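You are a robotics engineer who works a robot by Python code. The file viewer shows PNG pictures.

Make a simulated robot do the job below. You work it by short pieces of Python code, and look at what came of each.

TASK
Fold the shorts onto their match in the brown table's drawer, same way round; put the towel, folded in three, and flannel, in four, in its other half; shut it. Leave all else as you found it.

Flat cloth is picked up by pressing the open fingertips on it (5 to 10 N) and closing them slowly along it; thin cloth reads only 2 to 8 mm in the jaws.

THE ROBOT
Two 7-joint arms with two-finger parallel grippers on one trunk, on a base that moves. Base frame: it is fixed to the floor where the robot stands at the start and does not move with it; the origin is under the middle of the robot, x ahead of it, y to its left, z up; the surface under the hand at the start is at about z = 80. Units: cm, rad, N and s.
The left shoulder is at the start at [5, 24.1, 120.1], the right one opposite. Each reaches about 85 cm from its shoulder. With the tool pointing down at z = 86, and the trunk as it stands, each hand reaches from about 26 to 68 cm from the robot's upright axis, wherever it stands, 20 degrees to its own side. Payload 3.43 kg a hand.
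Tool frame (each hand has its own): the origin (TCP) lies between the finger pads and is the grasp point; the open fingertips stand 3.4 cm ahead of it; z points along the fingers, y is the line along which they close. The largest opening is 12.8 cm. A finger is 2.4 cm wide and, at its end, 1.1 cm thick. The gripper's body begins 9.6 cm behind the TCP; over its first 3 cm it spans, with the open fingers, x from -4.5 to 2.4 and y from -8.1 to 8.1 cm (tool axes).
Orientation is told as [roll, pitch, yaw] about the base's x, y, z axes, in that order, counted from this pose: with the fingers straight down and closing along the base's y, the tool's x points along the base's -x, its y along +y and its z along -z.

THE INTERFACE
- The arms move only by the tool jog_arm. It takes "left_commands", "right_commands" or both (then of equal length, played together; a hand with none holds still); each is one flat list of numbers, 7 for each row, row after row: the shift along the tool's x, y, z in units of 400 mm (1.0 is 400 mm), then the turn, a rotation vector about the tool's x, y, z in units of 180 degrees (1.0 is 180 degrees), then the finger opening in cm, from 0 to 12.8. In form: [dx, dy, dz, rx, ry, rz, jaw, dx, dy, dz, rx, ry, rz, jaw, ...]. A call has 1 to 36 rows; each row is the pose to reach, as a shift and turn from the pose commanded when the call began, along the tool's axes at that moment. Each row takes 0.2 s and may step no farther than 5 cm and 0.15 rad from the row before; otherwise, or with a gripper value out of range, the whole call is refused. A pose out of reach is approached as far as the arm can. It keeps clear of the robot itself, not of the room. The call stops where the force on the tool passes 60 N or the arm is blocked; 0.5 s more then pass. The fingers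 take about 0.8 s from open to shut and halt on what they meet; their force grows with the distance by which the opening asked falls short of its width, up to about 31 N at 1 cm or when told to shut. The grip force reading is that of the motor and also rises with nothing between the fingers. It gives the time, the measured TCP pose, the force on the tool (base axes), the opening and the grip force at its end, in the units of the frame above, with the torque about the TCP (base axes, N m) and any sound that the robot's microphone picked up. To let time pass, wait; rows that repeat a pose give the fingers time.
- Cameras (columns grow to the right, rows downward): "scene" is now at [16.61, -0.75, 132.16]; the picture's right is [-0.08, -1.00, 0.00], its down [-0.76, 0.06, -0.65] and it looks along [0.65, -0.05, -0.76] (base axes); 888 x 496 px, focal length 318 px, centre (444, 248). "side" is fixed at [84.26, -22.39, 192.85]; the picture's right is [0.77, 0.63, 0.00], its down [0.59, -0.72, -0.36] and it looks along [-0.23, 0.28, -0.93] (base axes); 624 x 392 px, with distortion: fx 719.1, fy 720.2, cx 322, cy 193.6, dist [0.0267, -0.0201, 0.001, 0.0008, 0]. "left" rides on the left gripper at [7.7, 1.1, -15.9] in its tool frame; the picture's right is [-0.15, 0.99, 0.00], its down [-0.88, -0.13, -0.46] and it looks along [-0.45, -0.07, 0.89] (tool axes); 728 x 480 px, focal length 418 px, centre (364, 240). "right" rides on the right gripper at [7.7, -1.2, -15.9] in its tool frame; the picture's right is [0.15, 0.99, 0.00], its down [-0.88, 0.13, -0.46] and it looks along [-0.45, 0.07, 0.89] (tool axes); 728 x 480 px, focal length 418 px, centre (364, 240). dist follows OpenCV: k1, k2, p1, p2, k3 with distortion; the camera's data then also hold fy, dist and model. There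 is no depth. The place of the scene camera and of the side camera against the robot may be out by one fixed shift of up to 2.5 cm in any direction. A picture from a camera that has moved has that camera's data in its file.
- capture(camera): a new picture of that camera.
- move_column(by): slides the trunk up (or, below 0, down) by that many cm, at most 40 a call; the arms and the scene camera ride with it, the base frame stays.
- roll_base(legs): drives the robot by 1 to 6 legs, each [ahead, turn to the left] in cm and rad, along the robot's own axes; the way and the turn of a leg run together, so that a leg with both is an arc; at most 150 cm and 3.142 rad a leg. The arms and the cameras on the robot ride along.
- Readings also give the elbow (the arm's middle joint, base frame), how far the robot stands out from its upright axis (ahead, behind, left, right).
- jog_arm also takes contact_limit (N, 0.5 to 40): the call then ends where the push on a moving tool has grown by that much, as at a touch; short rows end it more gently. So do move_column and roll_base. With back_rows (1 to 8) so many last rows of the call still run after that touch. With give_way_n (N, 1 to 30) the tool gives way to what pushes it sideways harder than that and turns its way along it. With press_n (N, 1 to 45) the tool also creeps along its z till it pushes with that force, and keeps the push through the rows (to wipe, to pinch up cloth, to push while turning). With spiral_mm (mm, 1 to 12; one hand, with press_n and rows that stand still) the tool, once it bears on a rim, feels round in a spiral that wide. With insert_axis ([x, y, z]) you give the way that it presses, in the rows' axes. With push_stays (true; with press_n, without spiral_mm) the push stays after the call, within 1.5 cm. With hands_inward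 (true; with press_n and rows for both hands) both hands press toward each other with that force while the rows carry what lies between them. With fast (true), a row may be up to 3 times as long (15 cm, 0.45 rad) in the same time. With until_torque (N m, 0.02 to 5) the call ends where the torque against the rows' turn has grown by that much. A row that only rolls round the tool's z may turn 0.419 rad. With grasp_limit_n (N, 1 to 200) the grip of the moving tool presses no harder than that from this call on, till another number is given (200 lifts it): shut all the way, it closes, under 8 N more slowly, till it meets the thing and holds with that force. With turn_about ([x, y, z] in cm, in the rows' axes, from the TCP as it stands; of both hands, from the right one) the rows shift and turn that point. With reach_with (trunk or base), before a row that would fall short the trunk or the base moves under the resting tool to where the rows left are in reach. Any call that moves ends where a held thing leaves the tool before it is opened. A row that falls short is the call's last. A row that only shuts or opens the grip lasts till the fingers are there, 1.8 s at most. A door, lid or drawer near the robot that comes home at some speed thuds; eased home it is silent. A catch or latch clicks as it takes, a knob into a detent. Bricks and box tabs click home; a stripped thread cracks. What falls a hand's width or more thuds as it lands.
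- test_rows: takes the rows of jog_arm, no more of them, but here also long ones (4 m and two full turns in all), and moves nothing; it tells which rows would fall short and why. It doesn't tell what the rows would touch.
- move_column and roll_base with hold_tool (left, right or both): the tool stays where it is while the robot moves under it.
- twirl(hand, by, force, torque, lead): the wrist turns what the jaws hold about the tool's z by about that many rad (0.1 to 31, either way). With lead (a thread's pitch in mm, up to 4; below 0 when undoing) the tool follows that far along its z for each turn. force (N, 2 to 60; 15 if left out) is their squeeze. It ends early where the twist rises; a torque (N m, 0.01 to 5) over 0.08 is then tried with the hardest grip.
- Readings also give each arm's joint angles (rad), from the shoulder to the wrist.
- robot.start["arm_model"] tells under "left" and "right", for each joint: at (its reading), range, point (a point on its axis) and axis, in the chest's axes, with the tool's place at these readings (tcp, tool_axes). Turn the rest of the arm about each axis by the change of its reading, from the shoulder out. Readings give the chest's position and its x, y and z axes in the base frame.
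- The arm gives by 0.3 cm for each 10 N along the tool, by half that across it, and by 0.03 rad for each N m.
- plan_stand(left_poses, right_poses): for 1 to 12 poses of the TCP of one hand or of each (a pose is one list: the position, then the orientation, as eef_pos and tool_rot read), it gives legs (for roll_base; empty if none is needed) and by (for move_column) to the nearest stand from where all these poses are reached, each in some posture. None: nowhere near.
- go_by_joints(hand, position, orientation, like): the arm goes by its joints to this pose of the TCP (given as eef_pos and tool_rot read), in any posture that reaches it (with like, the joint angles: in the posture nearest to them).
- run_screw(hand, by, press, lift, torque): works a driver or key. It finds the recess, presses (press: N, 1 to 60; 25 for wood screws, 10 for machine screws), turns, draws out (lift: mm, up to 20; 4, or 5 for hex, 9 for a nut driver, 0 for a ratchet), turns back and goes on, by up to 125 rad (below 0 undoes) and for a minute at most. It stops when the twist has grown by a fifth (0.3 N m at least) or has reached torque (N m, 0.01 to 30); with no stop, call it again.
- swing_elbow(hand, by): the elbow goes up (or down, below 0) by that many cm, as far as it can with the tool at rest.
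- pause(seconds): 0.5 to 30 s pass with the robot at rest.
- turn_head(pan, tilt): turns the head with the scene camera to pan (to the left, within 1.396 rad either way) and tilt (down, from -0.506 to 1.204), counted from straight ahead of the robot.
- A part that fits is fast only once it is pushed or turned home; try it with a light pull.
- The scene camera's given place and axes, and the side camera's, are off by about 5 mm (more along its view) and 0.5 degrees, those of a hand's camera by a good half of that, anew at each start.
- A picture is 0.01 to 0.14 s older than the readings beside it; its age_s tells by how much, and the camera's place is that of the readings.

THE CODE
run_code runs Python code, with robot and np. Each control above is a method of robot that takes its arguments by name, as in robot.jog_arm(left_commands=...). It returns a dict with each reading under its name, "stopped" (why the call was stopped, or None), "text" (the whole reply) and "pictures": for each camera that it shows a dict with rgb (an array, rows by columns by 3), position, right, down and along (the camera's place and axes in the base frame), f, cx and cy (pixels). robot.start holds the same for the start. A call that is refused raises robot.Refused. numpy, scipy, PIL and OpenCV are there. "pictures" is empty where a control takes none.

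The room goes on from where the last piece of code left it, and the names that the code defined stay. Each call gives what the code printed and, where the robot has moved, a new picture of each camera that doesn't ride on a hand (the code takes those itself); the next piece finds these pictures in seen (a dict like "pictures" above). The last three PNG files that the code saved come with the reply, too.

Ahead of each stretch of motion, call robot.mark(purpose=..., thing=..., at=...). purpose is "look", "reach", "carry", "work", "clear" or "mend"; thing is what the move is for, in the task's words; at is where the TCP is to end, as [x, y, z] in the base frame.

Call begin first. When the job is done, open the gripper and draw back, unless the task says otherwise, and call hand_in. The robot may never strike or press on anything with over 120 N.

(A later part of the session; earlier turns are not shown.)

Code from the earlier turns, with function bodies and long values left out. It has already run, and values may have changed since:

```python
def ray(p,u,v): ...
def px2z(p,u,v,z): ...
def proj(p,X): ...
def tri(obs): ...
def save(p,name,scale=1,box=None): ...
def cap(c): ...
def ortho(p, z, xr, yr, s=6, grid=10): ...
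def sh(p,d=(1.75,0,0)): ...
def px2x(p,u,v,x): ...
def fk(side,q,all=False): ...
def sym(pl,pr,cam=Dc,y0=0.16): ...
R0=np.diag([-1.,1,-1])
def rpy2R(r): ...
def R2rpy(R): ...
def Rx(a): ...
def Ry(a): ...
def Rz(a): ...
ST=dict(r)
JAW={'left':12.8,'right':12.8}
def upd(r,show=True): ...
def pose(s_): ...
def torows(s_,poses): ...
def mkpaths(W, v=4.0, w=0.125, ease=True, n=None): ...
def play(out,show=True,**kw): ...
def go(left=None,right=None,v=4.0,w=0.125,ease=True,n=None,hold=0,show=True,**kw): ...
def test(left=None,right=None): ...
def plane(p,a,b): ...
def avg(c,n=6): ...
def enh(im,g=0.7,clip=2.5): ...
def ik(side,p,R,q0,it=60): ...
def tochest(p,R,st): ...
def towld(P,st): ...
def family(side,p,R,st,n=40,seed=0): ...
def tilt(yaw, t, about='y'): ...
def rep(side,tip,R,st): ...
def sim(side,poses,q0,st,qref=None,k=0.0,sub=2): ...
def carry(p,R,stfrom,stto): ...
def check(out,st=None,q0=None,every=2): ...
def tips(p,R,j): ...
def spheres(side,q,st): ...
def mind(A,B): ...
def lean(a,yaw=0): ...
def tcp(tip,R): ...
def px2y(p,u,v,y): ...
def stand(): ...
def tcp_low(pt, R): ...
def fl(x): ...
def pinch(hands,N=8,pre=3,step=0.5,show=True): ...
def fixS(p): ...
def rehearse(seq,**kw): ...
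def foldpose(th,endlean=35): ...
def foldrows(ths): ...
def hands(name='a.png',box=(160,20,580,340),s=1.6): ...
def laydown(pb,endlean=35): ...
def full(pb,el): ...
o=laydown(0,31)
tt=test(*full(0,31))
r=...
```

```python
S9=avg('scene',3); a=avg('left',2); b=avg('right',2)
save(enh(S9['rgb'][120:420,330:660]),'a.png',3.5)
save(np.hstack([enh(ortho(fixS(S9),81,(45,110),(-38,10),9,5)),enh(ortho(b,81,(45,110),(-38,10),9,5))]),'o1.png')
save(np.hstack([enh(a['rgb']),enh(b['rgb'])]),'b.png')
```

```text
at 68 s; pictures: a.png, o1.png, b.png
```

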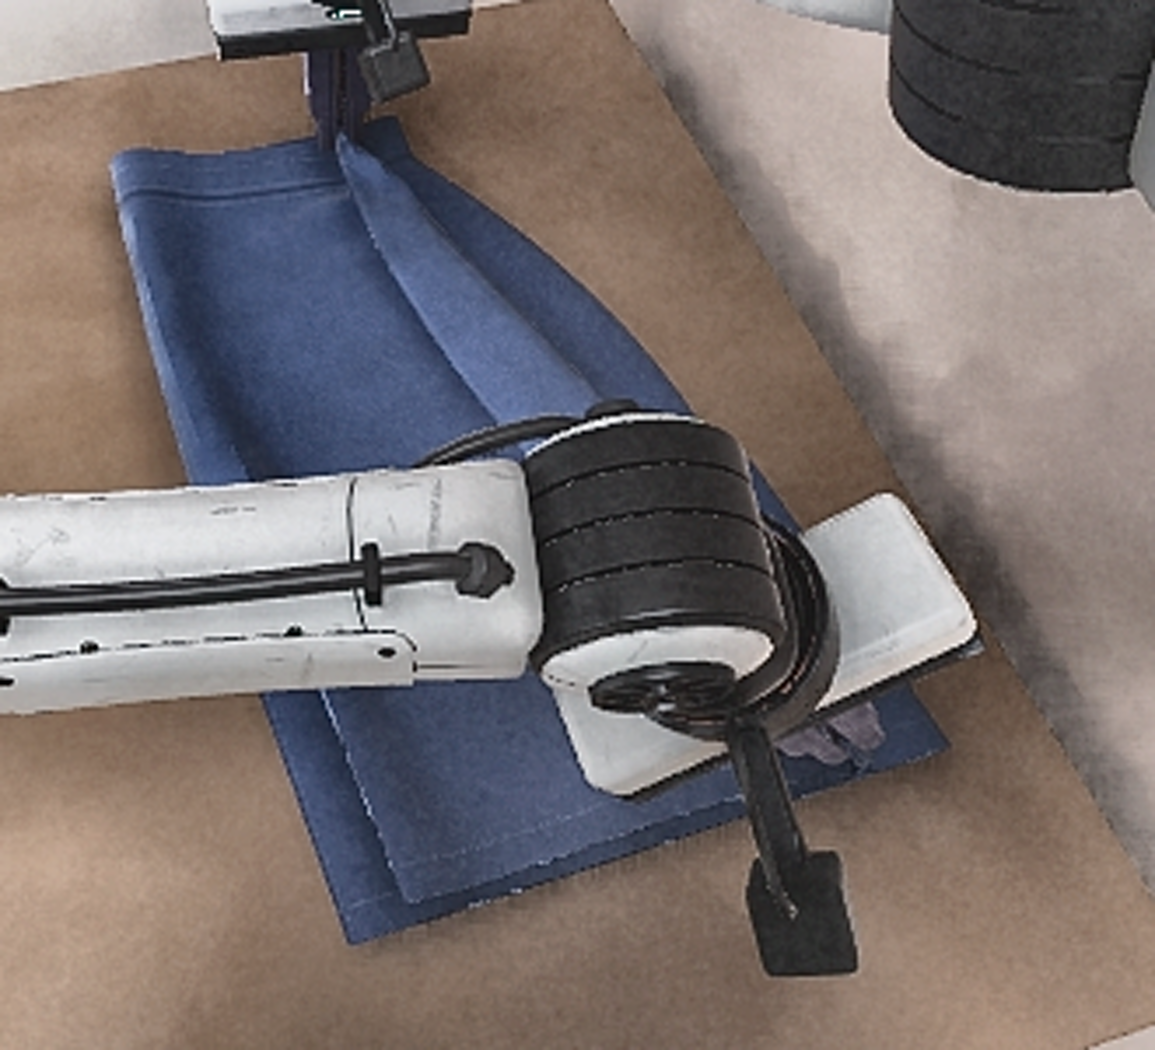

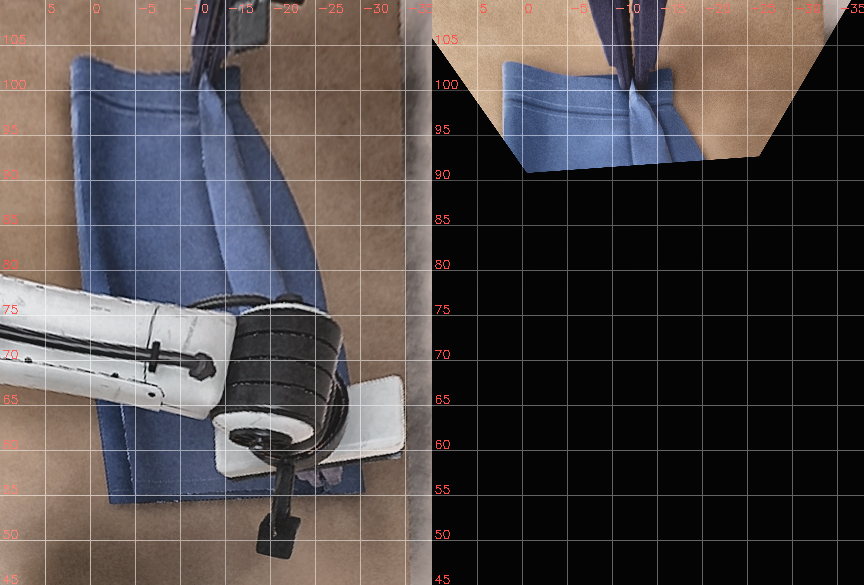

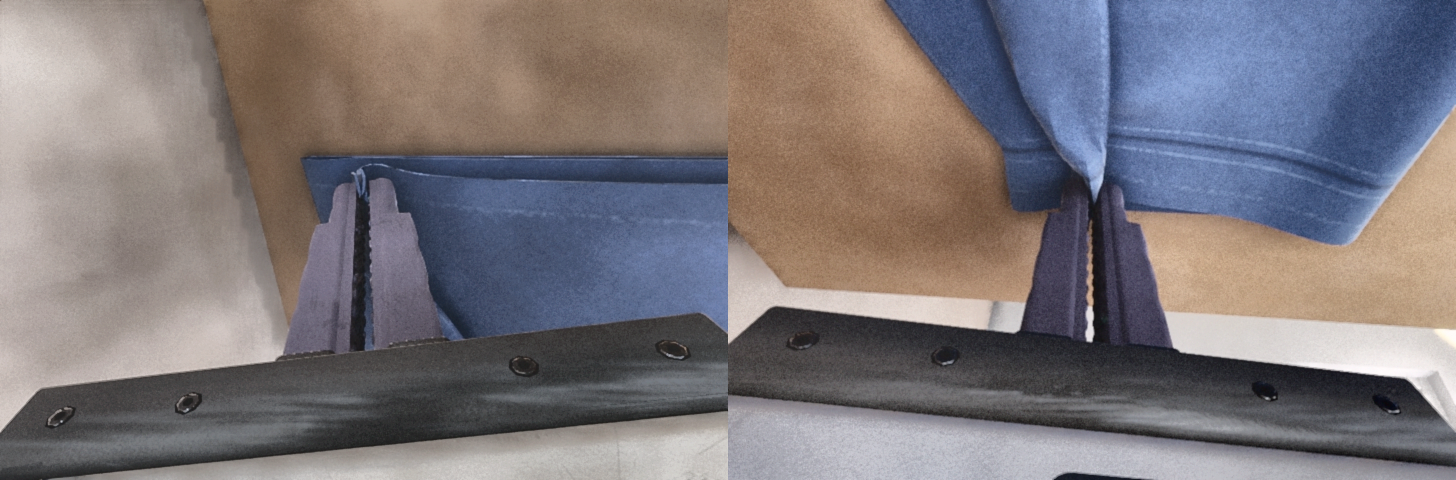

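```python
a,Ra=pose('left'); b,Rb=pose('right')
L_=[(a+[0,0,0.3],Ra,1.5),(a+[0,-0.5,0.7],Ra,2.5),(a+[0,-1.7,0.8],Ra,2.5),(a+[0,-3.0,0.9],Rx(-3)@Ra,2.5),(a+[0,-4.0,1.0],Rx(-5)@Ra,2.5),(a+[0,-4.6,1.4],Rx(-7)@Ra,2.5),(a+[0,-4.6,3.0],Rx(-8)@Ra,2.5),(a+[0,-4,5.0],Rx(-9)@Ra,2.5)]
R__=[(b,Rb,1.5),(b+[0,-0.6,0],Rb,2.6),(b+[0,-2,0],Rb,2.6),(b+[0,-3.6,0],Rb,2.6),(b+[0,-5,0.1],Rb,2.6),(b+[0,-6,0.6],Rb,2.6),(b+[0,-6.4,2.6],Rb,2.6),(b+[0,-6.4,5],Rb,2.6)]
tt=test(L_,R__); print(tt); check({'left':L_,'right':R__},every=4)
if 'every' in tt:
    robot.mark(purpose="clear",thing="the shorts",at=fl(L_[-1][0]))
    r=play({'left':L_,'right':R__})
    _=hands(box=(100,0,640,340),s=1.4)
```

```text
every row is in reach
left 0 [ 57.07 -23.96  85.09] el [ 60.98  18.16 105.26] [ 1.07 -0.12 -1.63  1.63  0.96 -1.06  1.82] 
left 4 [ 57.07 -27.96  85.79] el [ 60.11  15.96 104.76] [ 1.04 -0.19 -1.62  1.53  0.93 -0.98  1.8 ] 
left 7 [ 57.07 -27.96  89.79] el [ 60.87  17.09 105.52] [ 1.07 -0.15 -1.56  1.62  0.94 -0.98  1.83] 
right 0 [ 99.28 -12.27  85.14] el [ 64.43 -23.6  114.77] [ 1.41  0.03 -1.82  0.53  1.48 -1.01  0.67] 
right 4 [ 99.28 -17.27  85.24] el [ 64.29 -28.01 115.29] [ 1.43  0.17 -1.82  0.66  1.48 -0.99  0.65] 
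right 7 [ 99.28 -18.67  90.14] el [ 64.22 -30.42 118.16] [ 1.52  0.25 -1.81  0.78  1.49 -1.07  0.67] 
t 69.7 stopped None base [29.22, 0.26, -0.01] chest [29.07, -0.1, 120.12] out [73.0, 28.0, 30.0, 37.0]
  left [57.05, -27.9, 89.78] [-0.7, 0.021, 0.026] F [0.7, 0.2, -1.4] gap 2.52 gf 0.0 el [60.7, 17.1, 105.6] q [1.072, -0.157, -1.564, 1.621, 0.937, -0.99, 1.824]
  right [99.2, -18.65, 90.13] [0.0, -0.365, -0.084] F [1.1, 0.7, -0.8] gap 2.63 gf 0.1 el [64.3, -30.7, 118.4] q [1.531, 0.267, -1.829, 0.799, 1.501, -1.058, 0.684]
  >> left joints allow a turn about the tool's z of: [2.618, -1.571] | right joints allow a turn about the tool's z of: [2.269, -3.665] | stops so far: 1
at 70 s; pictures: scene, side, a.png
```

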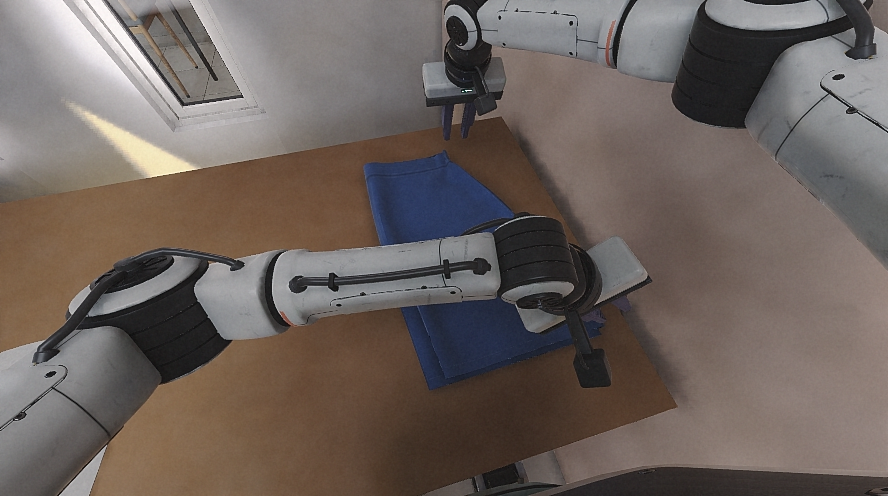

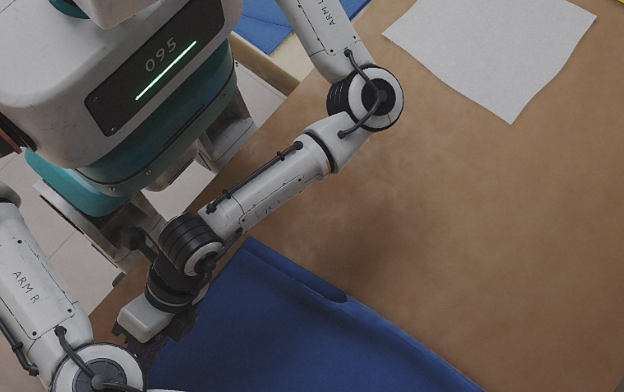

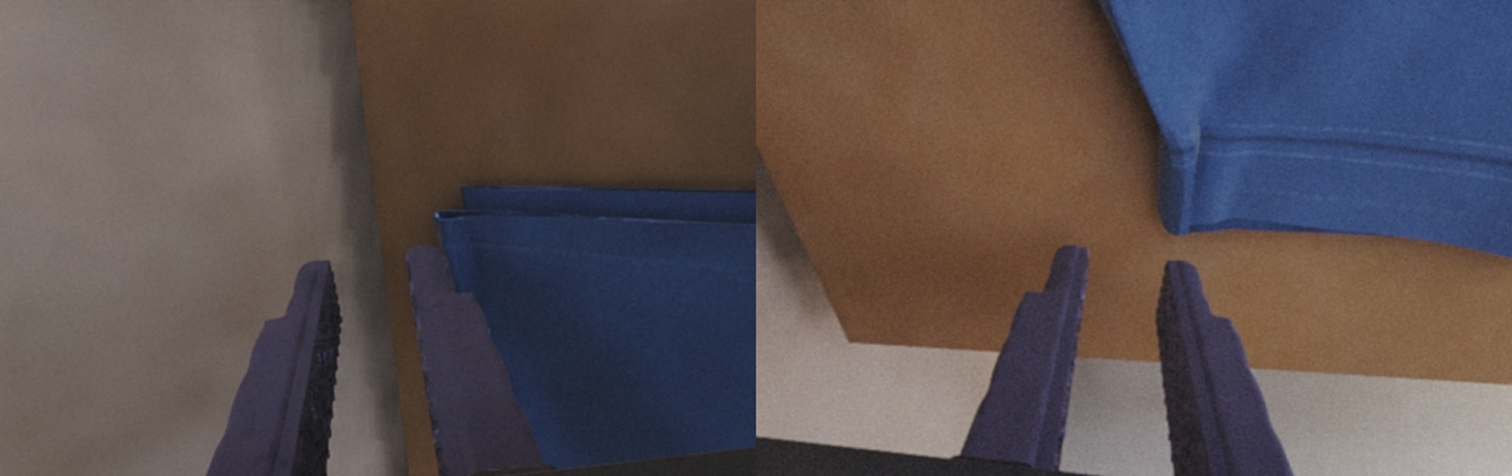

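```python
RLp=Rz(-88.2)@R0; RRp=Rz(91.8)@R0
hovL=np.array([82,14,96]); hovR=np.array([83,-22,94])
a,Ra=pose('left')
WL=[([61,-17,95],lean(30,-15),3.5),([72,0,98],lean(14,-55),5),(hovL,RLp,6)]
out=mkpaths({'left':WL}); Q=sim('left',out['left'],ST['left_joint angles'],stand())
B=spheres('right',np.array(ST['right_joint angles']),stand())
print(test(out['left']),Q[-1],np.array([mind(spheres('left',q,stand()),B) for q,e in Q]))
A=spheres('left',Q[-1][0],stand())
pc,Rcc=tochest(hovR,RRp,stand())
q1=np.array(ST['right_joint angles'])
for g7 in(-1.3,):
    qd=ik('right',pc,Rcc,[0.85,0.12,-0.22,1.2,0.25,-1.95,g7]); print(qd)
for f in np.linspace(0,1,9):
    q=q1+(qd-q1)*f; t,T,P,A_=fk('right',q,True); B=spheres('right',q,stand())
    print(towld(t,stand()),T[:,2],towld(P[3],stand()),'gap %.1f wall %.1f'%(mind(A,B),(B[:,1]-B[:,3]).min()))
```

```text
every row is in reach (array([ 1.53,  0.5 , -1.53,  1.43,  1.53, -1.59, -0.61]), np.float64(1.0255401965047678e-09)) [ 6.92  6.32  6.59  7.77  9.52 11.02 12.39 13.72 15.38 17.06 18.04 18.83 19.86 20.28 20.66 20.82]
[ 1.01  0.42 -0.7   1.4   0.9  -2.   -1.02]
[ 99.11 -19.03  90.15] [ 0.36 -0.03 -0.93] [ 64.13 -30.89 118.39] gap 20.8 wall -36.9
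[ 95.88 -16.93  88.72] [ 0.26 -0.   -0.96] [ 63.87 -31.41 116.72] gap 18.5 wall -37.4
[ 93.05 -15.46  88.21] [ 0.19  0.02 -0.98] [ 63.5  -31.97 115.07] gap 17.2 wall -38.0
[ 90.66 -14.7   88.42] [ 0.13  0.03 -0.99] [ 63.02 -32.57 113.47] gap 16.7 wall -38.6
[ 88.7  -14.68  89.13] [ 0.08  0.03 -1.  ] [ 62.43 -33.2  111.9 ] gap 16.8 wall -39.2
[ 87.09 -15.44  90.18] [ 0.05  0.03 -1.  ] [ 61.73 -33.86 110.38] gap 18.0 wall -39.9
[ 85.71 -16.95  91.42] [ 0.03  0.03 -1.  ] [ 60.92 -34.54 108.91] gap 20.1 wall -40.5
[ 84.4  -19.16  92.72] [ 0.01  0.02 -1.  ] [ 60.   -35.25 107.49] gap 22.5 wall -41.3
[ 82.99 -22.    94.  ] [ 0. -0. -1.] [ 58.98 -35.98 106.14] gap 25.0 wall -42.0
at 70 s; pictures: scene, side
```

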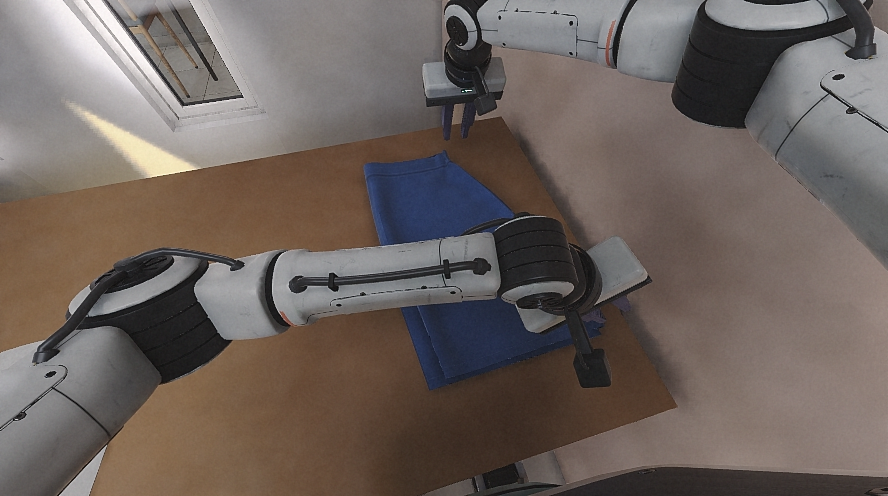

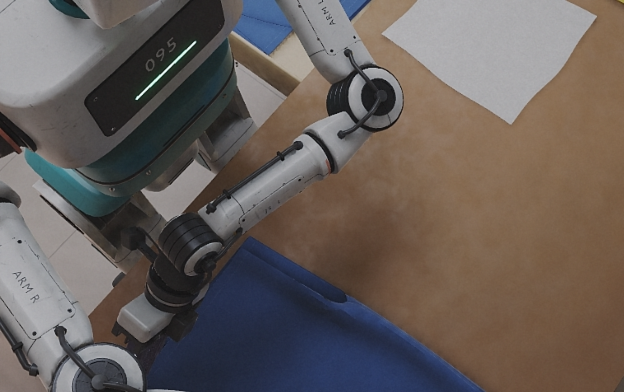

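```python
def best(side,p,R,st,key):
    F=[]
    pc,Rcc=tochest(p,R,st)
    for q3 in np.linspace(-2.4,0.6,16):
        for g7 in(-1.2,1.0):
            q=ik(side,pc,Rcc,[1.0,0.1,q3,1.2,-q3*0.9,-1.7,g7])
            if q is not None: F.append(q)
    if not F: return None
    return min(F,key=key)
for bx in(21,19,17,15):
    st=(bx,0,0,120.1)
    for nm,p_,R1 in[('pinch',[75,-23.3,83.8],RRp),('+4',[75,-23.3,88],RRp),('hov t20',[74,-22,93],Ry(-20)@RRp)]:
        q=best('right',p_,R1,st,lambda q:abs(q[1]-0.03)+0.01*abs(q[2]))
        print(bx,nm,None if q is None else (q,towld(fk('right',q,True)[2][3],st)))
    for ln in(0,8,14):
        R1=Rx(-ln)@RLp; print('   left',ln,rep('left',[74.4,-5.5,80.4],R1,st), test(left=[(*carry([70,0,100],R1,st,stand()),6),(*carry(tcp([74.4,-5.5,80.4],R1),R1,st,stand()),6)])[:110])
```

```text
21 pinch (array([ 0.67,  0.06, -0.11,  1.32,  0.13, -1.99, -1.5 ]), array([ 46.85, -25.84,  97.13]))
21 +4 (array([ 0.8 ,  0.3 , -0.43,  1.37,  0.56, -2.01, -1.23]), array([ 48.61, -32.48, 100.51]))
21 hov t20 (array([ 0.58,  0.19, -0.22,  1.83,  0.26, -2.01, -1.31]), array([ 44.34, -29.55,  95.62]))
   left 0 wd 58.1 az -31 n=19 elbow y 11..17 z 104..121 every row is in reach
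   left 8 wd 56.4 az -28 n=19 elbow y 12..21 z 102..123 every row is in reach
   left 14 wd 55.3 az -25 n=19 elbow y 12..24 z 101..124 every row is in reach
19 pinch (array([ 0.74,  0.06, -0.11,  1.2 ,  0.13, -1.93, -1.51]), array([ 46.35, -25.64,  98.57]))
19 +4 (array([ 0.82,  0.18, -0.29,  1.26,  0.37, -2.01, -1.37]), array([ 47.65, -29.17, 100.6 ]))
19 hov t20 (array([ 0.61,  0.07, -0.13,  1.75,  0.11, -1.99, -1.45]), array([ 43.28, -25.96,  95.81]))
   left 0 wd 59.8 az -30 n=19 elbow y 11..15 z 108..119 every row is in reach
   left 8 wd 58.1 az -27 n=19 elbow y 12..19 z 104..121 every row is in reach
   left 14 wd 57.0 az -25 n=19 elbow y 12..22 z 103..122 every row is in reach
17 pinch (array([ 0.81,  0.05, -0.12,  1.07,  0.12, -1.88, -1.52]), array([ 45.86, -25.43, 100.25]))
17 +4 (array([ 0.86,  0.05, -0.11,  1.13,  0.13, -1.98, -1.51]), array([ 46.79, -25.52, 101.42]))
17 hov t20 (array([ 0.66,  0.06, -0.13,  1.65,  0.1 , -1.95, -1.46]), array([ 42.46, -25.79,  96.78]))
   left 0 wd 61.5 az -29 n=0 left hand would fall short: row 2 (row 2: the arm would meet the robot's body; short by 2.2 cm and 0.0 rad; th
   left 8 wd 59.8 az -26 n=19 elbow y 12..17 z 107..119 every row is in reach
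   left 14 wd 58.8 az -24 n=19 elbow y 12..20 z 105..120 every row is in reach
15 pinch (array([ 0.89,  0.04, -0.12,  0.92,  0.13, -1.81, -1.53]), array([ 45.41, -25.2 , 102.26]))
15 +4 (array([ 0.94,  0.05, -0.12,  0.98,  0.13, -1.91, -1.52]), array([ 46.14, -25.3 , 103.35]))
15 hov t20 (array([ 0.71,  0.05, -0.12,  1.56,  0.1 , -1.91, -1.47]), array([ 41.63, -25.56,  97.84]))
   left 0 wd 63.2 az -29 n=0 left hand would fall short: row 2 (row 2: the arm would meet the robot's body; short by 5.4 cm and 0.0 rad; no
   left 8 wd 61.6 az -25 n=0 left hand would fall short: row 2 (row 2: the arm would meet the robot's body; short by 1.6 cm and 0.0 rad; th
   left 14 wd 60.6 az -23 n=19 elbow y 12..16 z 109..116 every row is in reach
at 70 s; pictures: scene, side
```

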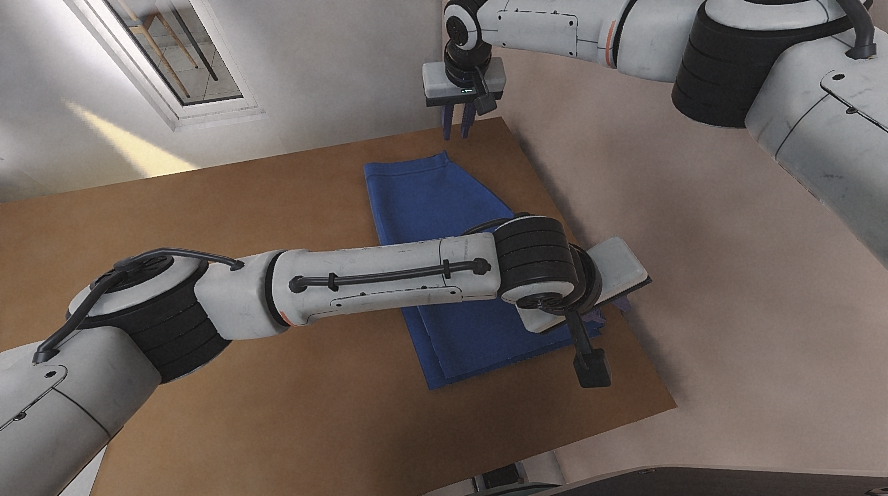

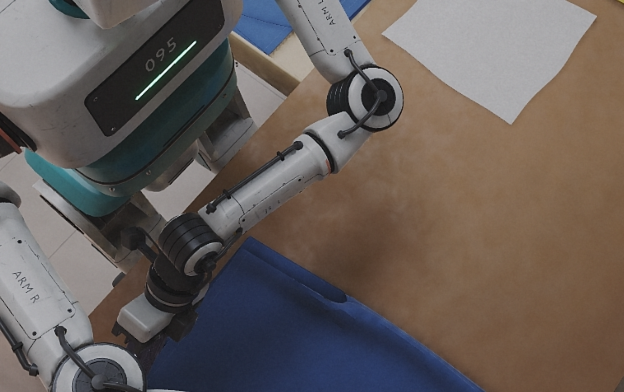

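```python
hovR=np.array([86,-21,92.5]); RhR=Ry(-20)@RRp
pc,Rcc=tochest(hovR,RhR,stand())
qd=ik('right',pc,Rcc,[0.68,0.03,-0.15,1.62,0.1,-1.93,-1.45]); print(qd)
ok=True
for f in np.linspace(0,1,9):
    q=q1+(qd-q1)*f; t,T,P,A_=fk('right',q,True); B=spheres('right',q,stand())
    print(towld(t,stand()),T[:,2],towld(P[3],stand()),'gap %.1f wall %.1f'%(mind(A,B),(B[:,1]-B[:,3]).min()))
    ok&=(B[:,1]-B[:,3]).min()>-37.2 and towld(t,stand())[2]>85.5
print(ok)
```

```text
[ 0.65  0.04 -0.15  1.64  0.09 -1.93 -1.44]
[ 99.11 -19.03  90.15] [ 0.36 -0.03 -0.93] [ 64.13 -30.89 118.39] gap 20.8 wall -36.9
[ 95.6  -12.77  88.16] [ 0.3   0.02 -0.95] [ 64.01 -29.95 115.46] gap 14.9 wall -35.9
[92.83 -7.9  87.98] [ 0.28  0.07 -0.96] [ 63.57 -29.09 112.55] gap 11.6 wall -35.1
[91.   -4.76 89.09] [ 0.28  0.11 -0.95] [ 62.81 -28.31 109.67] gap 9.4 wall -34.3
[90.1  -3.66 90.9 ] [ 0.31  0.14 -0.94] [ 61.73 -27.6  106.86] gap 9.1 wall -33.6
[89.83 -4.86 92.74] [ 0.35  0.15 -0.92] [ 60.33 -26.96 104.13] gap 10.4 wall -33.0
[89.61 -8.39 93.92] [ 0.38  0.13 -0.91] [ 58.61 -26.38 101.51] gap 13.4 wall -32.4
[ 88.63 -13.99  93.92] [ 0.39  0.08 -0.92] [ 56.58 -25.84  99.02] gap 18.1 wall -31.8
[ 86.   -21.    92.51] [ 0.34  0.   -0.94] [ 54.23 -25.34  96.71] gap 24.1 wall -32.4
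True
at 70 s; pictures: none, as the robot has not moved
```

```python
robot.mark(purpose="reach",thing="the shorts",at=[74.4,-5.5,84])
r=play(out,show=False)
r=upd(robot.go_by_joints(hand='right',position=fl(hovR),orientation=fl(R2rpy(RhR)),like=fl(qd)),False)
r=upd(robot.roll_base(legs=[[-10.2,0.0]]))
S10=avg('scene',3); a=avg('left',2); b=avg('right',2)
save(np.hstack([enh(ortho(fixS(S10),80.6,(45,110),(-38,10),10,5)),enh(ortho(sh(avg('side',2)),80.6,(45,110),(-38,10),10,5))]),'o1.png')
save(np.hstack([enh(a['rgb']),enh(b['rgb'])]),'b.png')
```

```text
t 78.0 stopped None base [18.74, 0.08, -0.003] chest [18.89, -0.06, 120.15] out [60.0, 28.0, 43.0, 31.0]
  left [71.76, 14.03, 95.98] [-0.002, 0.0, -1.538] F [-0.1, 0.6, 0.6] gap 5.85 gf 0.1 el [52.3, 36.9, 119.4] q [1.545, 0.492, -1.548, 1.419, 1.548, -1.578, -0.609]
  right [75.87, -20.89, 92.51] [-0.347, 0.012, 1.604] F [0.2, 0.3, 0.1] gap 2.63 gf 0.0 el [44.2, -26.0, 96.8] q [0.654, 0.068, -0.173, 1.644, 0.126, -1.934, -1.417]
  >> stops so far: 1
at 78 s; pictures: scene, side, o1.png, b.png
```

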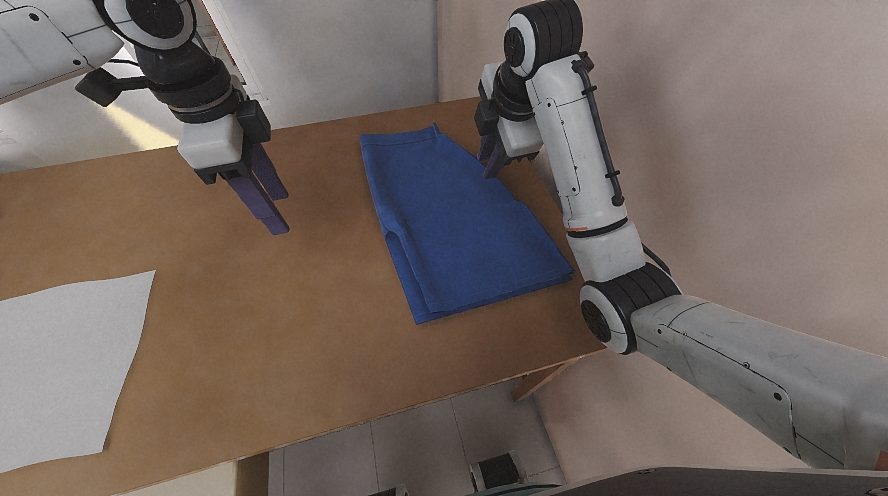

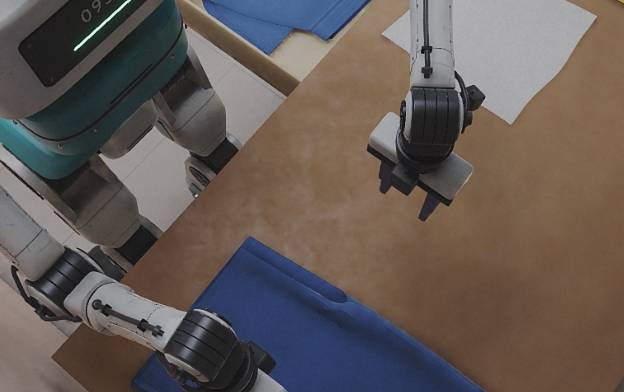

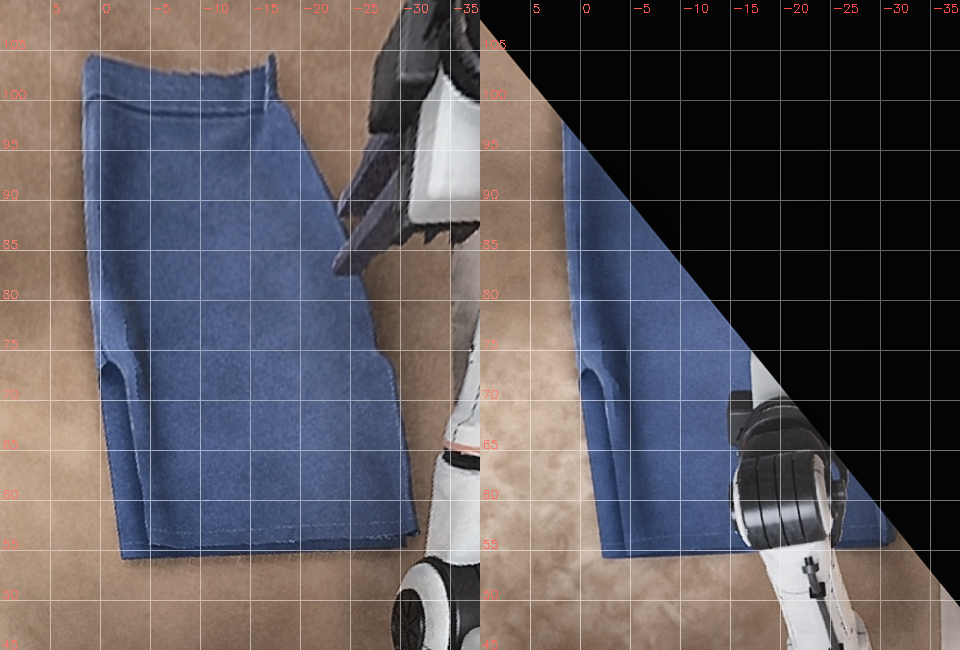

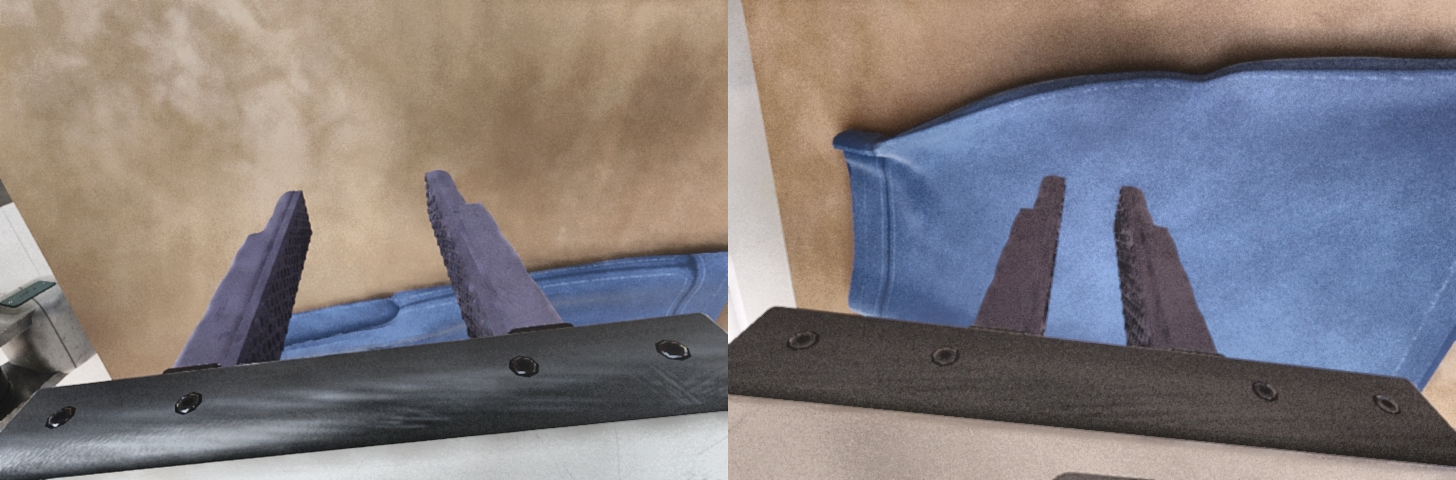

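```python
def clear(out,st=None,every=2,q0=None):
    st=st or stand()
    q0=q0 or {s_:ST[s_+'_joint angles'] for s_ in('left','right')}
    N=len(next(iter(out.values())))
    Q={s_:(sim(s_,out[s_],q0[s_],st) if s_ in out else [(np.array(q0[s_]),0)]*N) for s_ in('left','right')}
    for i in range(N):
        if i%every==0 or i==N-1:
            A,B=spheres('left',Q['left'][i][0],st),spheres('right',Q['right'][i][0],st)
            print(i,'L',out['left'][i][0] if 'left' in out else '','el',A[7,:3],'e%.1f'%Q['left'][i][1],'| R',out['right'][i][0] if 'right' in out else '','el',B[7,:3],'e%.1f'%Q['right'][i][1],'gap %.1f wall %.1f'%(mind(A,B),min((A[:,1]-A[:,3]).min(),(B[:,1]-B[:,3]).min())))
    return {s_:Q[s_][-1][0] for s_ in Q}
RL2=Rx(-5)@RLp
tl=np.array([74.6,-5.4,80.5]); tr=np.array([75.2,-24,80.5])
WL=[(tcp(tl+[-0.5,3,6],RL2),RL2,7),(tcp(tl+[0,0,1.7],RL2),RL2,7)]
WR=[(tcp(tr+[0.5,0.3,4],Ry(-7)@RRp),Ry(-7)@RRp,7),(tcp(tr+[0,0,1.5],RRp),RRp,7)]
out=mkpaths({'left':WL,'right':WR},v=3.5); qe=clear(out); print(test(out['left'],out['right']))
def liftpose(h,dy,dx,t,ln):
    RL_=Ry(-t)@Rx(-ln)@RLp; RR_=Ry(-t)@RRp; d=np.array([dx,dy,h])
    return (tcp(tl+d,RL_),RL_,0),(tcp(tr+d,RR_),RR_,0)
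LIFT=[(0,0,0,0,5),(3,0,0,3,5),(6,0,0,8,5),(10,0.5,0,16,5),(14,2,0.3,23,4),(18,4.5,0.7,29,3),(22,8,1,33,2),(26,12,1.3,36,1),(29,16,1.5,38,0),(31,20,1.5,38,0)]
o={'left':[liftpose(*x)[0] for x in LIFT],'right':[liftpose(*x)[1] for x in LIFT]}
qe2=clear(o,every=1,q0=qe); print(qe2); print(test(out['left'][-1:]+o['left'],out['right'][-1:]+o['right']))
```

```text
0 L [72.   12.3  95.92] el [ 52.79  35.58 119.37] e0.0 | R [ 75.8  -21.24  92.32] el [ 44.4  -26.15  96.96] e0.0 gap 22.7 wall -32.6
2 L [73.02  5.07 94.18] el [ 54.45  29.7  118.31] e0.0 | R [ 75.53 -22.61  90.81] el [ 44.98 -26.67  97.54] e0.0 gap 17.3 wall -34.0
4 L [73.92 -0.97 90.74] el [ 54.8   24.01 116.38] e0.0 | R [ 75.32 -23.56  88.45] el [ 45.46 -26.95  98.03] e0.0 gap 12.6 wall -35.0
6 L [74.52 -4.67 86.41] el [ 54.03  18.98 114.22] e0.0 | R [ 75.21 -23.97  85.86] el [ 46.61 -26.78  99.2 ] e0.0 gap 9.4 wall -35.4
7 L [74.6  -5.1  85.59] el [ 53.8   18.15 113.83] e0.0 | R [ 75.2 -24.   85.4] el [ 46.83 -26.72  99.44] e0.0 gap 9.0 wall -35.4
every row is in reach
0 L [74.6  -5.1  83.89] el [ 53.5   17.64 112.98] e0.0 | R [ 75.2 -24.   83.9] el [ 46.48 -26.7   99.05] e0.0 gap 9.0 wall -35.4
1 L [74.42 -5.1  86.88] el [ 54.23  19.92 114.53] e0.0 | R [ 75.02 -24.    86.9 ] el [ 46.23 -26.94  98.82] e0.0 gap 9.0 wall -35.4
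2 L [74.13 -5.1  89.85] el [ 54.72  22.14 116.22] e0.0 | R [ 74.73 -24.    89.87] el [ 45.67 -28.9   98.57] e0.0 gap 9.0 wall -35.4
3 L [73.67 -4.6  93.76] el [ 54.97  24.84 118.56] e0.0 | R [ 74.26 -23.5   93.77] el [ 44.94 -31.24  98.49] e0.0 gap 9.0 wall -37.2
4 L [73.57 -3.16 97.62] el [ 54.88  26.97 120.91] e0.0 | R [ 74.17 -22.    97.63] el [ 45.21 -32.01  99.02] e0.0 gap 8.8 wall -38.0
5 L [ 73.65  -0.72 101.47] el [ 54.39  29.53 123.11] e0.0 | R [ 74.25 -19.5  101.47] el [ 46.4  -32.3  100.42] e0.0 gap 8.5 wall -38.3
6 L [ 73.75   2.72 105.35] el [ 53.39  32.66 125.1 ] e0.0 | R [ 74.35 -16.   105.35] el [ 48.73 -32.68 103.64] e0.0 gap 8.2 wall -38.7
7 L [ 73.9    6.66 109.25] el [ 51.86  35.97 126.81] e0.0 | R [ 74.5  -12.   109.25] el [ 51.27 -31.81 107.76] e0.0 gap 7.9 wall -37.8
8 L [ 74.01  10.6  112.18] el [ 50.09  39.01 127.8 ] e0.0 | R [ 74.61  -8.   112.18] el [ 53.04 -29.61 111.1 ] e0.0 gap 7.6 wall -35.6
9 L [ 74.01  14.6  114.18] el [ 48.04  42.01 128.05] e0.0 | R [ 74.61  -4.   114.18] el [ 54.16 -26.66 113.93] e0.0 gap 7.6 wall -32.7
{'left': array([ 1.89,  0.68, -1.54,  1.9 ,  1.25, -1.48, -0.31]), 'right': array([ 1.33,  0.13, -0.85,  1.69,  0.62, -2.01, -0.61])}
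every row is in reach
at 78 s; pictures: scene, side
```

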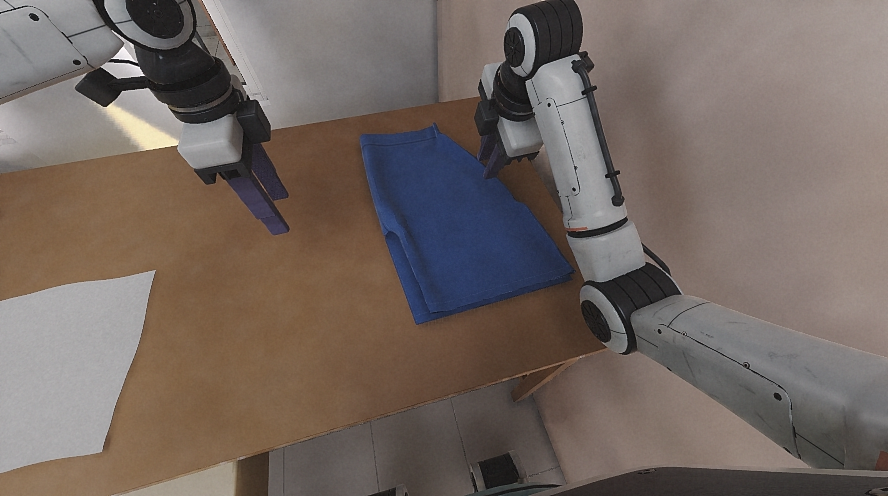

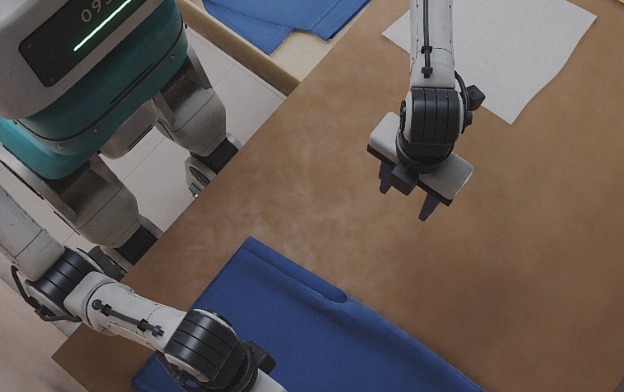

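```python
def pinch(hands_,N=8,down=1.0,pre=7,step=0.4,show=True,drift=0.015):
    n=int(np.ceil(max(JAW[h] for h in hands_)/step)); o={}
    for h in hands_:
        p_,R__=pose(h); j=JAW[h]; d=np.array([0,0,-down]); e=R__[:,0]*drift
        o[h]=[(p_+d*min(1,(k+1)/2),R__,j) for k in range(pre)]+[(p_+d+e*((k%2)*2-1)*2,R__,j*(1-(k+1)/n)) for k in range(n)]+[(p_+d,R__,0)]*3
    return play(o,show,press_n=N)
robot.mark(purpose="reach",thing="the shorts",at=fl(tcp(tl,RL2)))
r=play(out)
_=hands('b.png',box=(100,0,640,340),s=1.4)
robot.mark(purpose="work",thing="the shorts",at=fl(tcp(tl,RL2)))
r=pinch(['left','right'],10,down=0.9,pre=8)
_=hands(box=(100,0,640,340),s=1.4)
```

```text
t 80.1 stopped None base [18.69, 0.08, -0.003] chest [18.87, -0.05, 120.05] out [63.0, 28.0, 30.0, 34.0]
  left [74.57, -5.06, 85.57] [-0.005, -0.082, -1.538] F [-0.3, 1.2, 0.7] gap 6.92 gf 0.1 el [53.8, 18.0, 113.8] q [1.365, -0.127, -1.588, 0.716, 1.485, -1.361, -0.689]
  right [75.19, -23.99, 85.37] [-0.004, 0.002, 1.602] F [0.7, -0.6, 1.2] gap 6.99 gf 0.0 el [46.8, -26.8, 99.3] q [0.773, 0.093, -0.152, 1.206, 0.185, -1.96, -1.489]
  >> left joints allow a turn about the tool's z of: [2.269, -3.665] | right joints allow a turn about the tool's z of: [2.793, -1.745] | stops so far: 1
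t 94.5 stopped None base [18.69, 0.08, -0.003] chest [18.71, -0.01, 120.06] out [63.0, 28.0, 30.0, 34.0]
  left [74.63, -5.28, 83.9] [-0.002, -0.093, -1.543] F [1.0, 0.1, 9.7] gap 0.81 gf 14.2 el [53.3, 17.2, 112.7] q [1.325, -0.154, -1.571, 0.656, 1.457, -1.335, -0.728]
  right [75.17, -23.96, 84.13] [-0.005, -0.003, 1.606] F [0.5, 1.2, 10.0] gap 1.15 gf 26.6 el [46.5, -26.9, 99.0] q [0.759, 0.096, -0.157, 1.183, 0.194, -1.922, -1.492]
  >> left joints allow a turn about the tool's z of: [2.269, -3.665] | right joints allow a turn about the tool's z of: [2.793, -1.745] | stops so far: 1
at 95 s; pictures: scene, side, b.png, a.png
```

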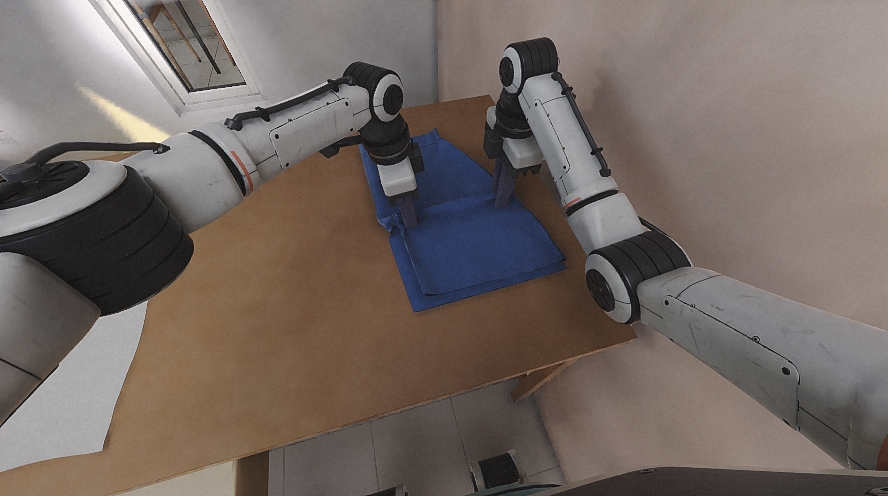

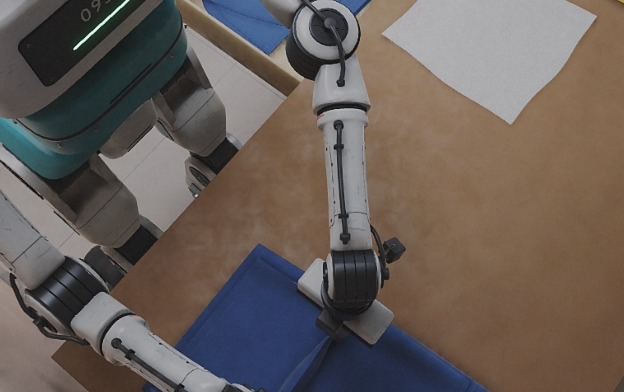

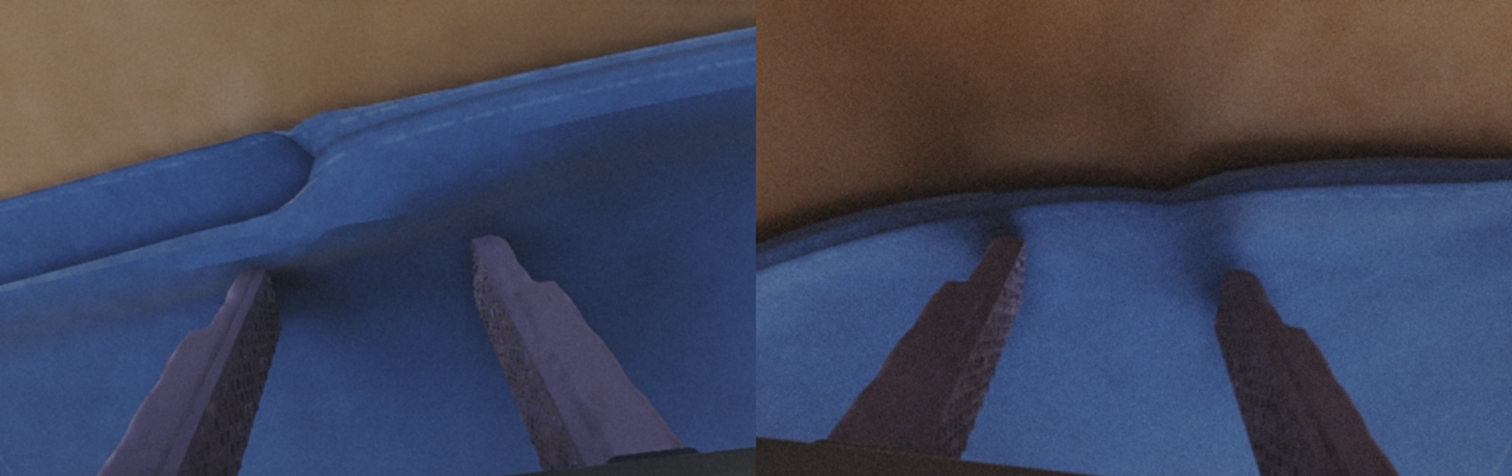

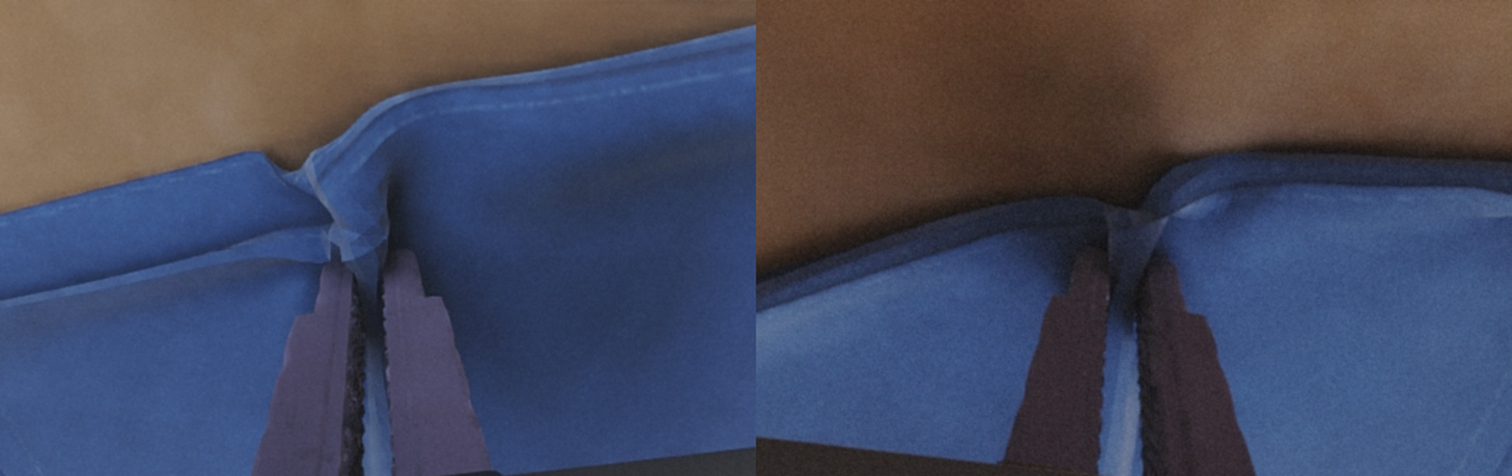

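```python
a,Ra=pose('left'); b,Rb=pose('right'); tl=a+Ra[:,2]*3.4; tr=b+Rb[:,2]*3.4
hs=np.array([1,2.5,4.5,7,10,13,16,19,22,25,27.5,29.5,31,32])
def liftrows(kx,ky,kt,tmax,h0=6):
    o={'left':[],'right':[]}
    for h_ in hs:
        dx=min(kx*h_,6); dy=ky*max(0,h_-h0)**1.3; t=min(tmax,kt*h_); ln=5*max(0,1-h_/25)
        RL_=Ry(-t)@Rx(-ln)@RLp; RR_=Ry(-t)@RRp; d=np.array([dx,dy,h_])
        o['left'].append((tcp(tl+d,RL_),RL_,0)); o['right'].append((tcp(tr+d,RR_),RR_,0))
    return o
for kx in(0.2,0.35):
  for ky in(0.2,0.28):
    for kt,tmax in((1.6,40),(2.0,45),(2.4,50)):
        o=liftrows(kx,ky,kt,tmax); Q=sim('right',o['right'],ST['right_joint angles'],stand()); QL=sim('left',o['left'],ST['left_joint angles'],stand())
        print(kx,ky,kt,tmax,'elbow y min %.1f'%min(spheres('right',q,stand())[7,1] for q,e in Q),'err %.1f %.1f'%(max(e for q,e in Q),max(e for q,e in QL)),o['right'][-1][0])
```

```text
0.2 0.2 1.6 40 elbow y min -27.3 err 0.0 0.0 [ 79.   -10.13 115.33]
0.2 0.2 2.0 45 elbow y min -27.5 err 0.0 0.0 [ 78.78 -10.13 115.13]
0.2 0.2 2.4 50 elbow y min -27.7 err 0.0 0.0 [ 78.58 -10.13 114.92]
0.2 0.28 1.6 40 elbow y min -27.3 err 0.0 0.0 [ 79.    -4.6  115.33]
0.2 0.28 2.0 45 elbow y min -27.5 err 0.0 0.0 [ 78.78  -4.6  115.13]
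0.2 0.28 2.4 50 elbow y min -27.6 err 0.0 0.0 [ 78.58  -4.6  114.92]
0.35 0.2 1.6 40 elbow y min -27.2 err 0.0 0.0 [ 79.   -10.13 115.33]
0.35 0.2 2.0 45 elbow y min -27.4 err 0.0 0.0 [ 78.78 -10.13 115.13]
0.35 0.2 2.4 50 elbow y min -27.6 err 0.0 0.0 [ 78.58 -10.13 114.92]
0.35 0.28 1.6 40 elbow y min -27.2 err 0.0 0.0 [ 79.    -4.6  115.33]
0.35 0.28 2.0 45 elbow y min -27.4 err 0.0 0.0 [ 78.78  -4.6  115.13]
0.35 0.28 2.4 50 elbow y min -27.5 err 0.0 0.0 [ 78.58  -4.6  114.92]
at 95 s; pictures: none, as the robot has not moved
```

```python
o=liftrows(0.22,0.28,1.6,38,h0=12)
Q=sim('right',o['right'],ST['right_joint angles'],stand()); print(min(spheres('right',q,stand())[7,1] for q,e in Q))
print(test(o['left'],o['right']))
robot.mark(purpose="carry",thing="the shorts",at=[11,54,72])
first={k_:[(*pose(k_),0)]*2+v[:5] for k_,v in o.items()}
r=play(first)
_=hands(box=(0,0,728,400),s=1.1)
```

```text
-27.607943799821896
every row is in reach
t 96.4 stopped None base [18.69, 0.08, -0.003] chest [18.9, -0.05, 120.17] out [61.0, 28.0, 29.0, 34.0]
  left [75.91, -5.4, 93.14] [0.278, -0.059, -1.552] F [0.9, -0.5, -0.7] gap 0.74 gf 11.7 el [54.9, 22.0, 118.0] q [1.503, 0.002, -1.616, 1.127, 1.293, -1.339, -0.377]
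  right [76.52, -23.91, 93.35] [-0.274, 0.016, 1.592] F [-0.2, 1.7, -0.9] gap 0.81 gf 24.7 el [45.9, -27.7, 98.7] q [0.737, 0.122, -0.15, 1.545, 0.183, -1.984, -1.443]
  >> left joints allow a turn about the tool's z of: [2.618, -3.491] | right joints allow a turn about the tool's z of: [1.92, -2.094] | stops so far: 1
at 96 s; pictures: scene, side, a.png
```

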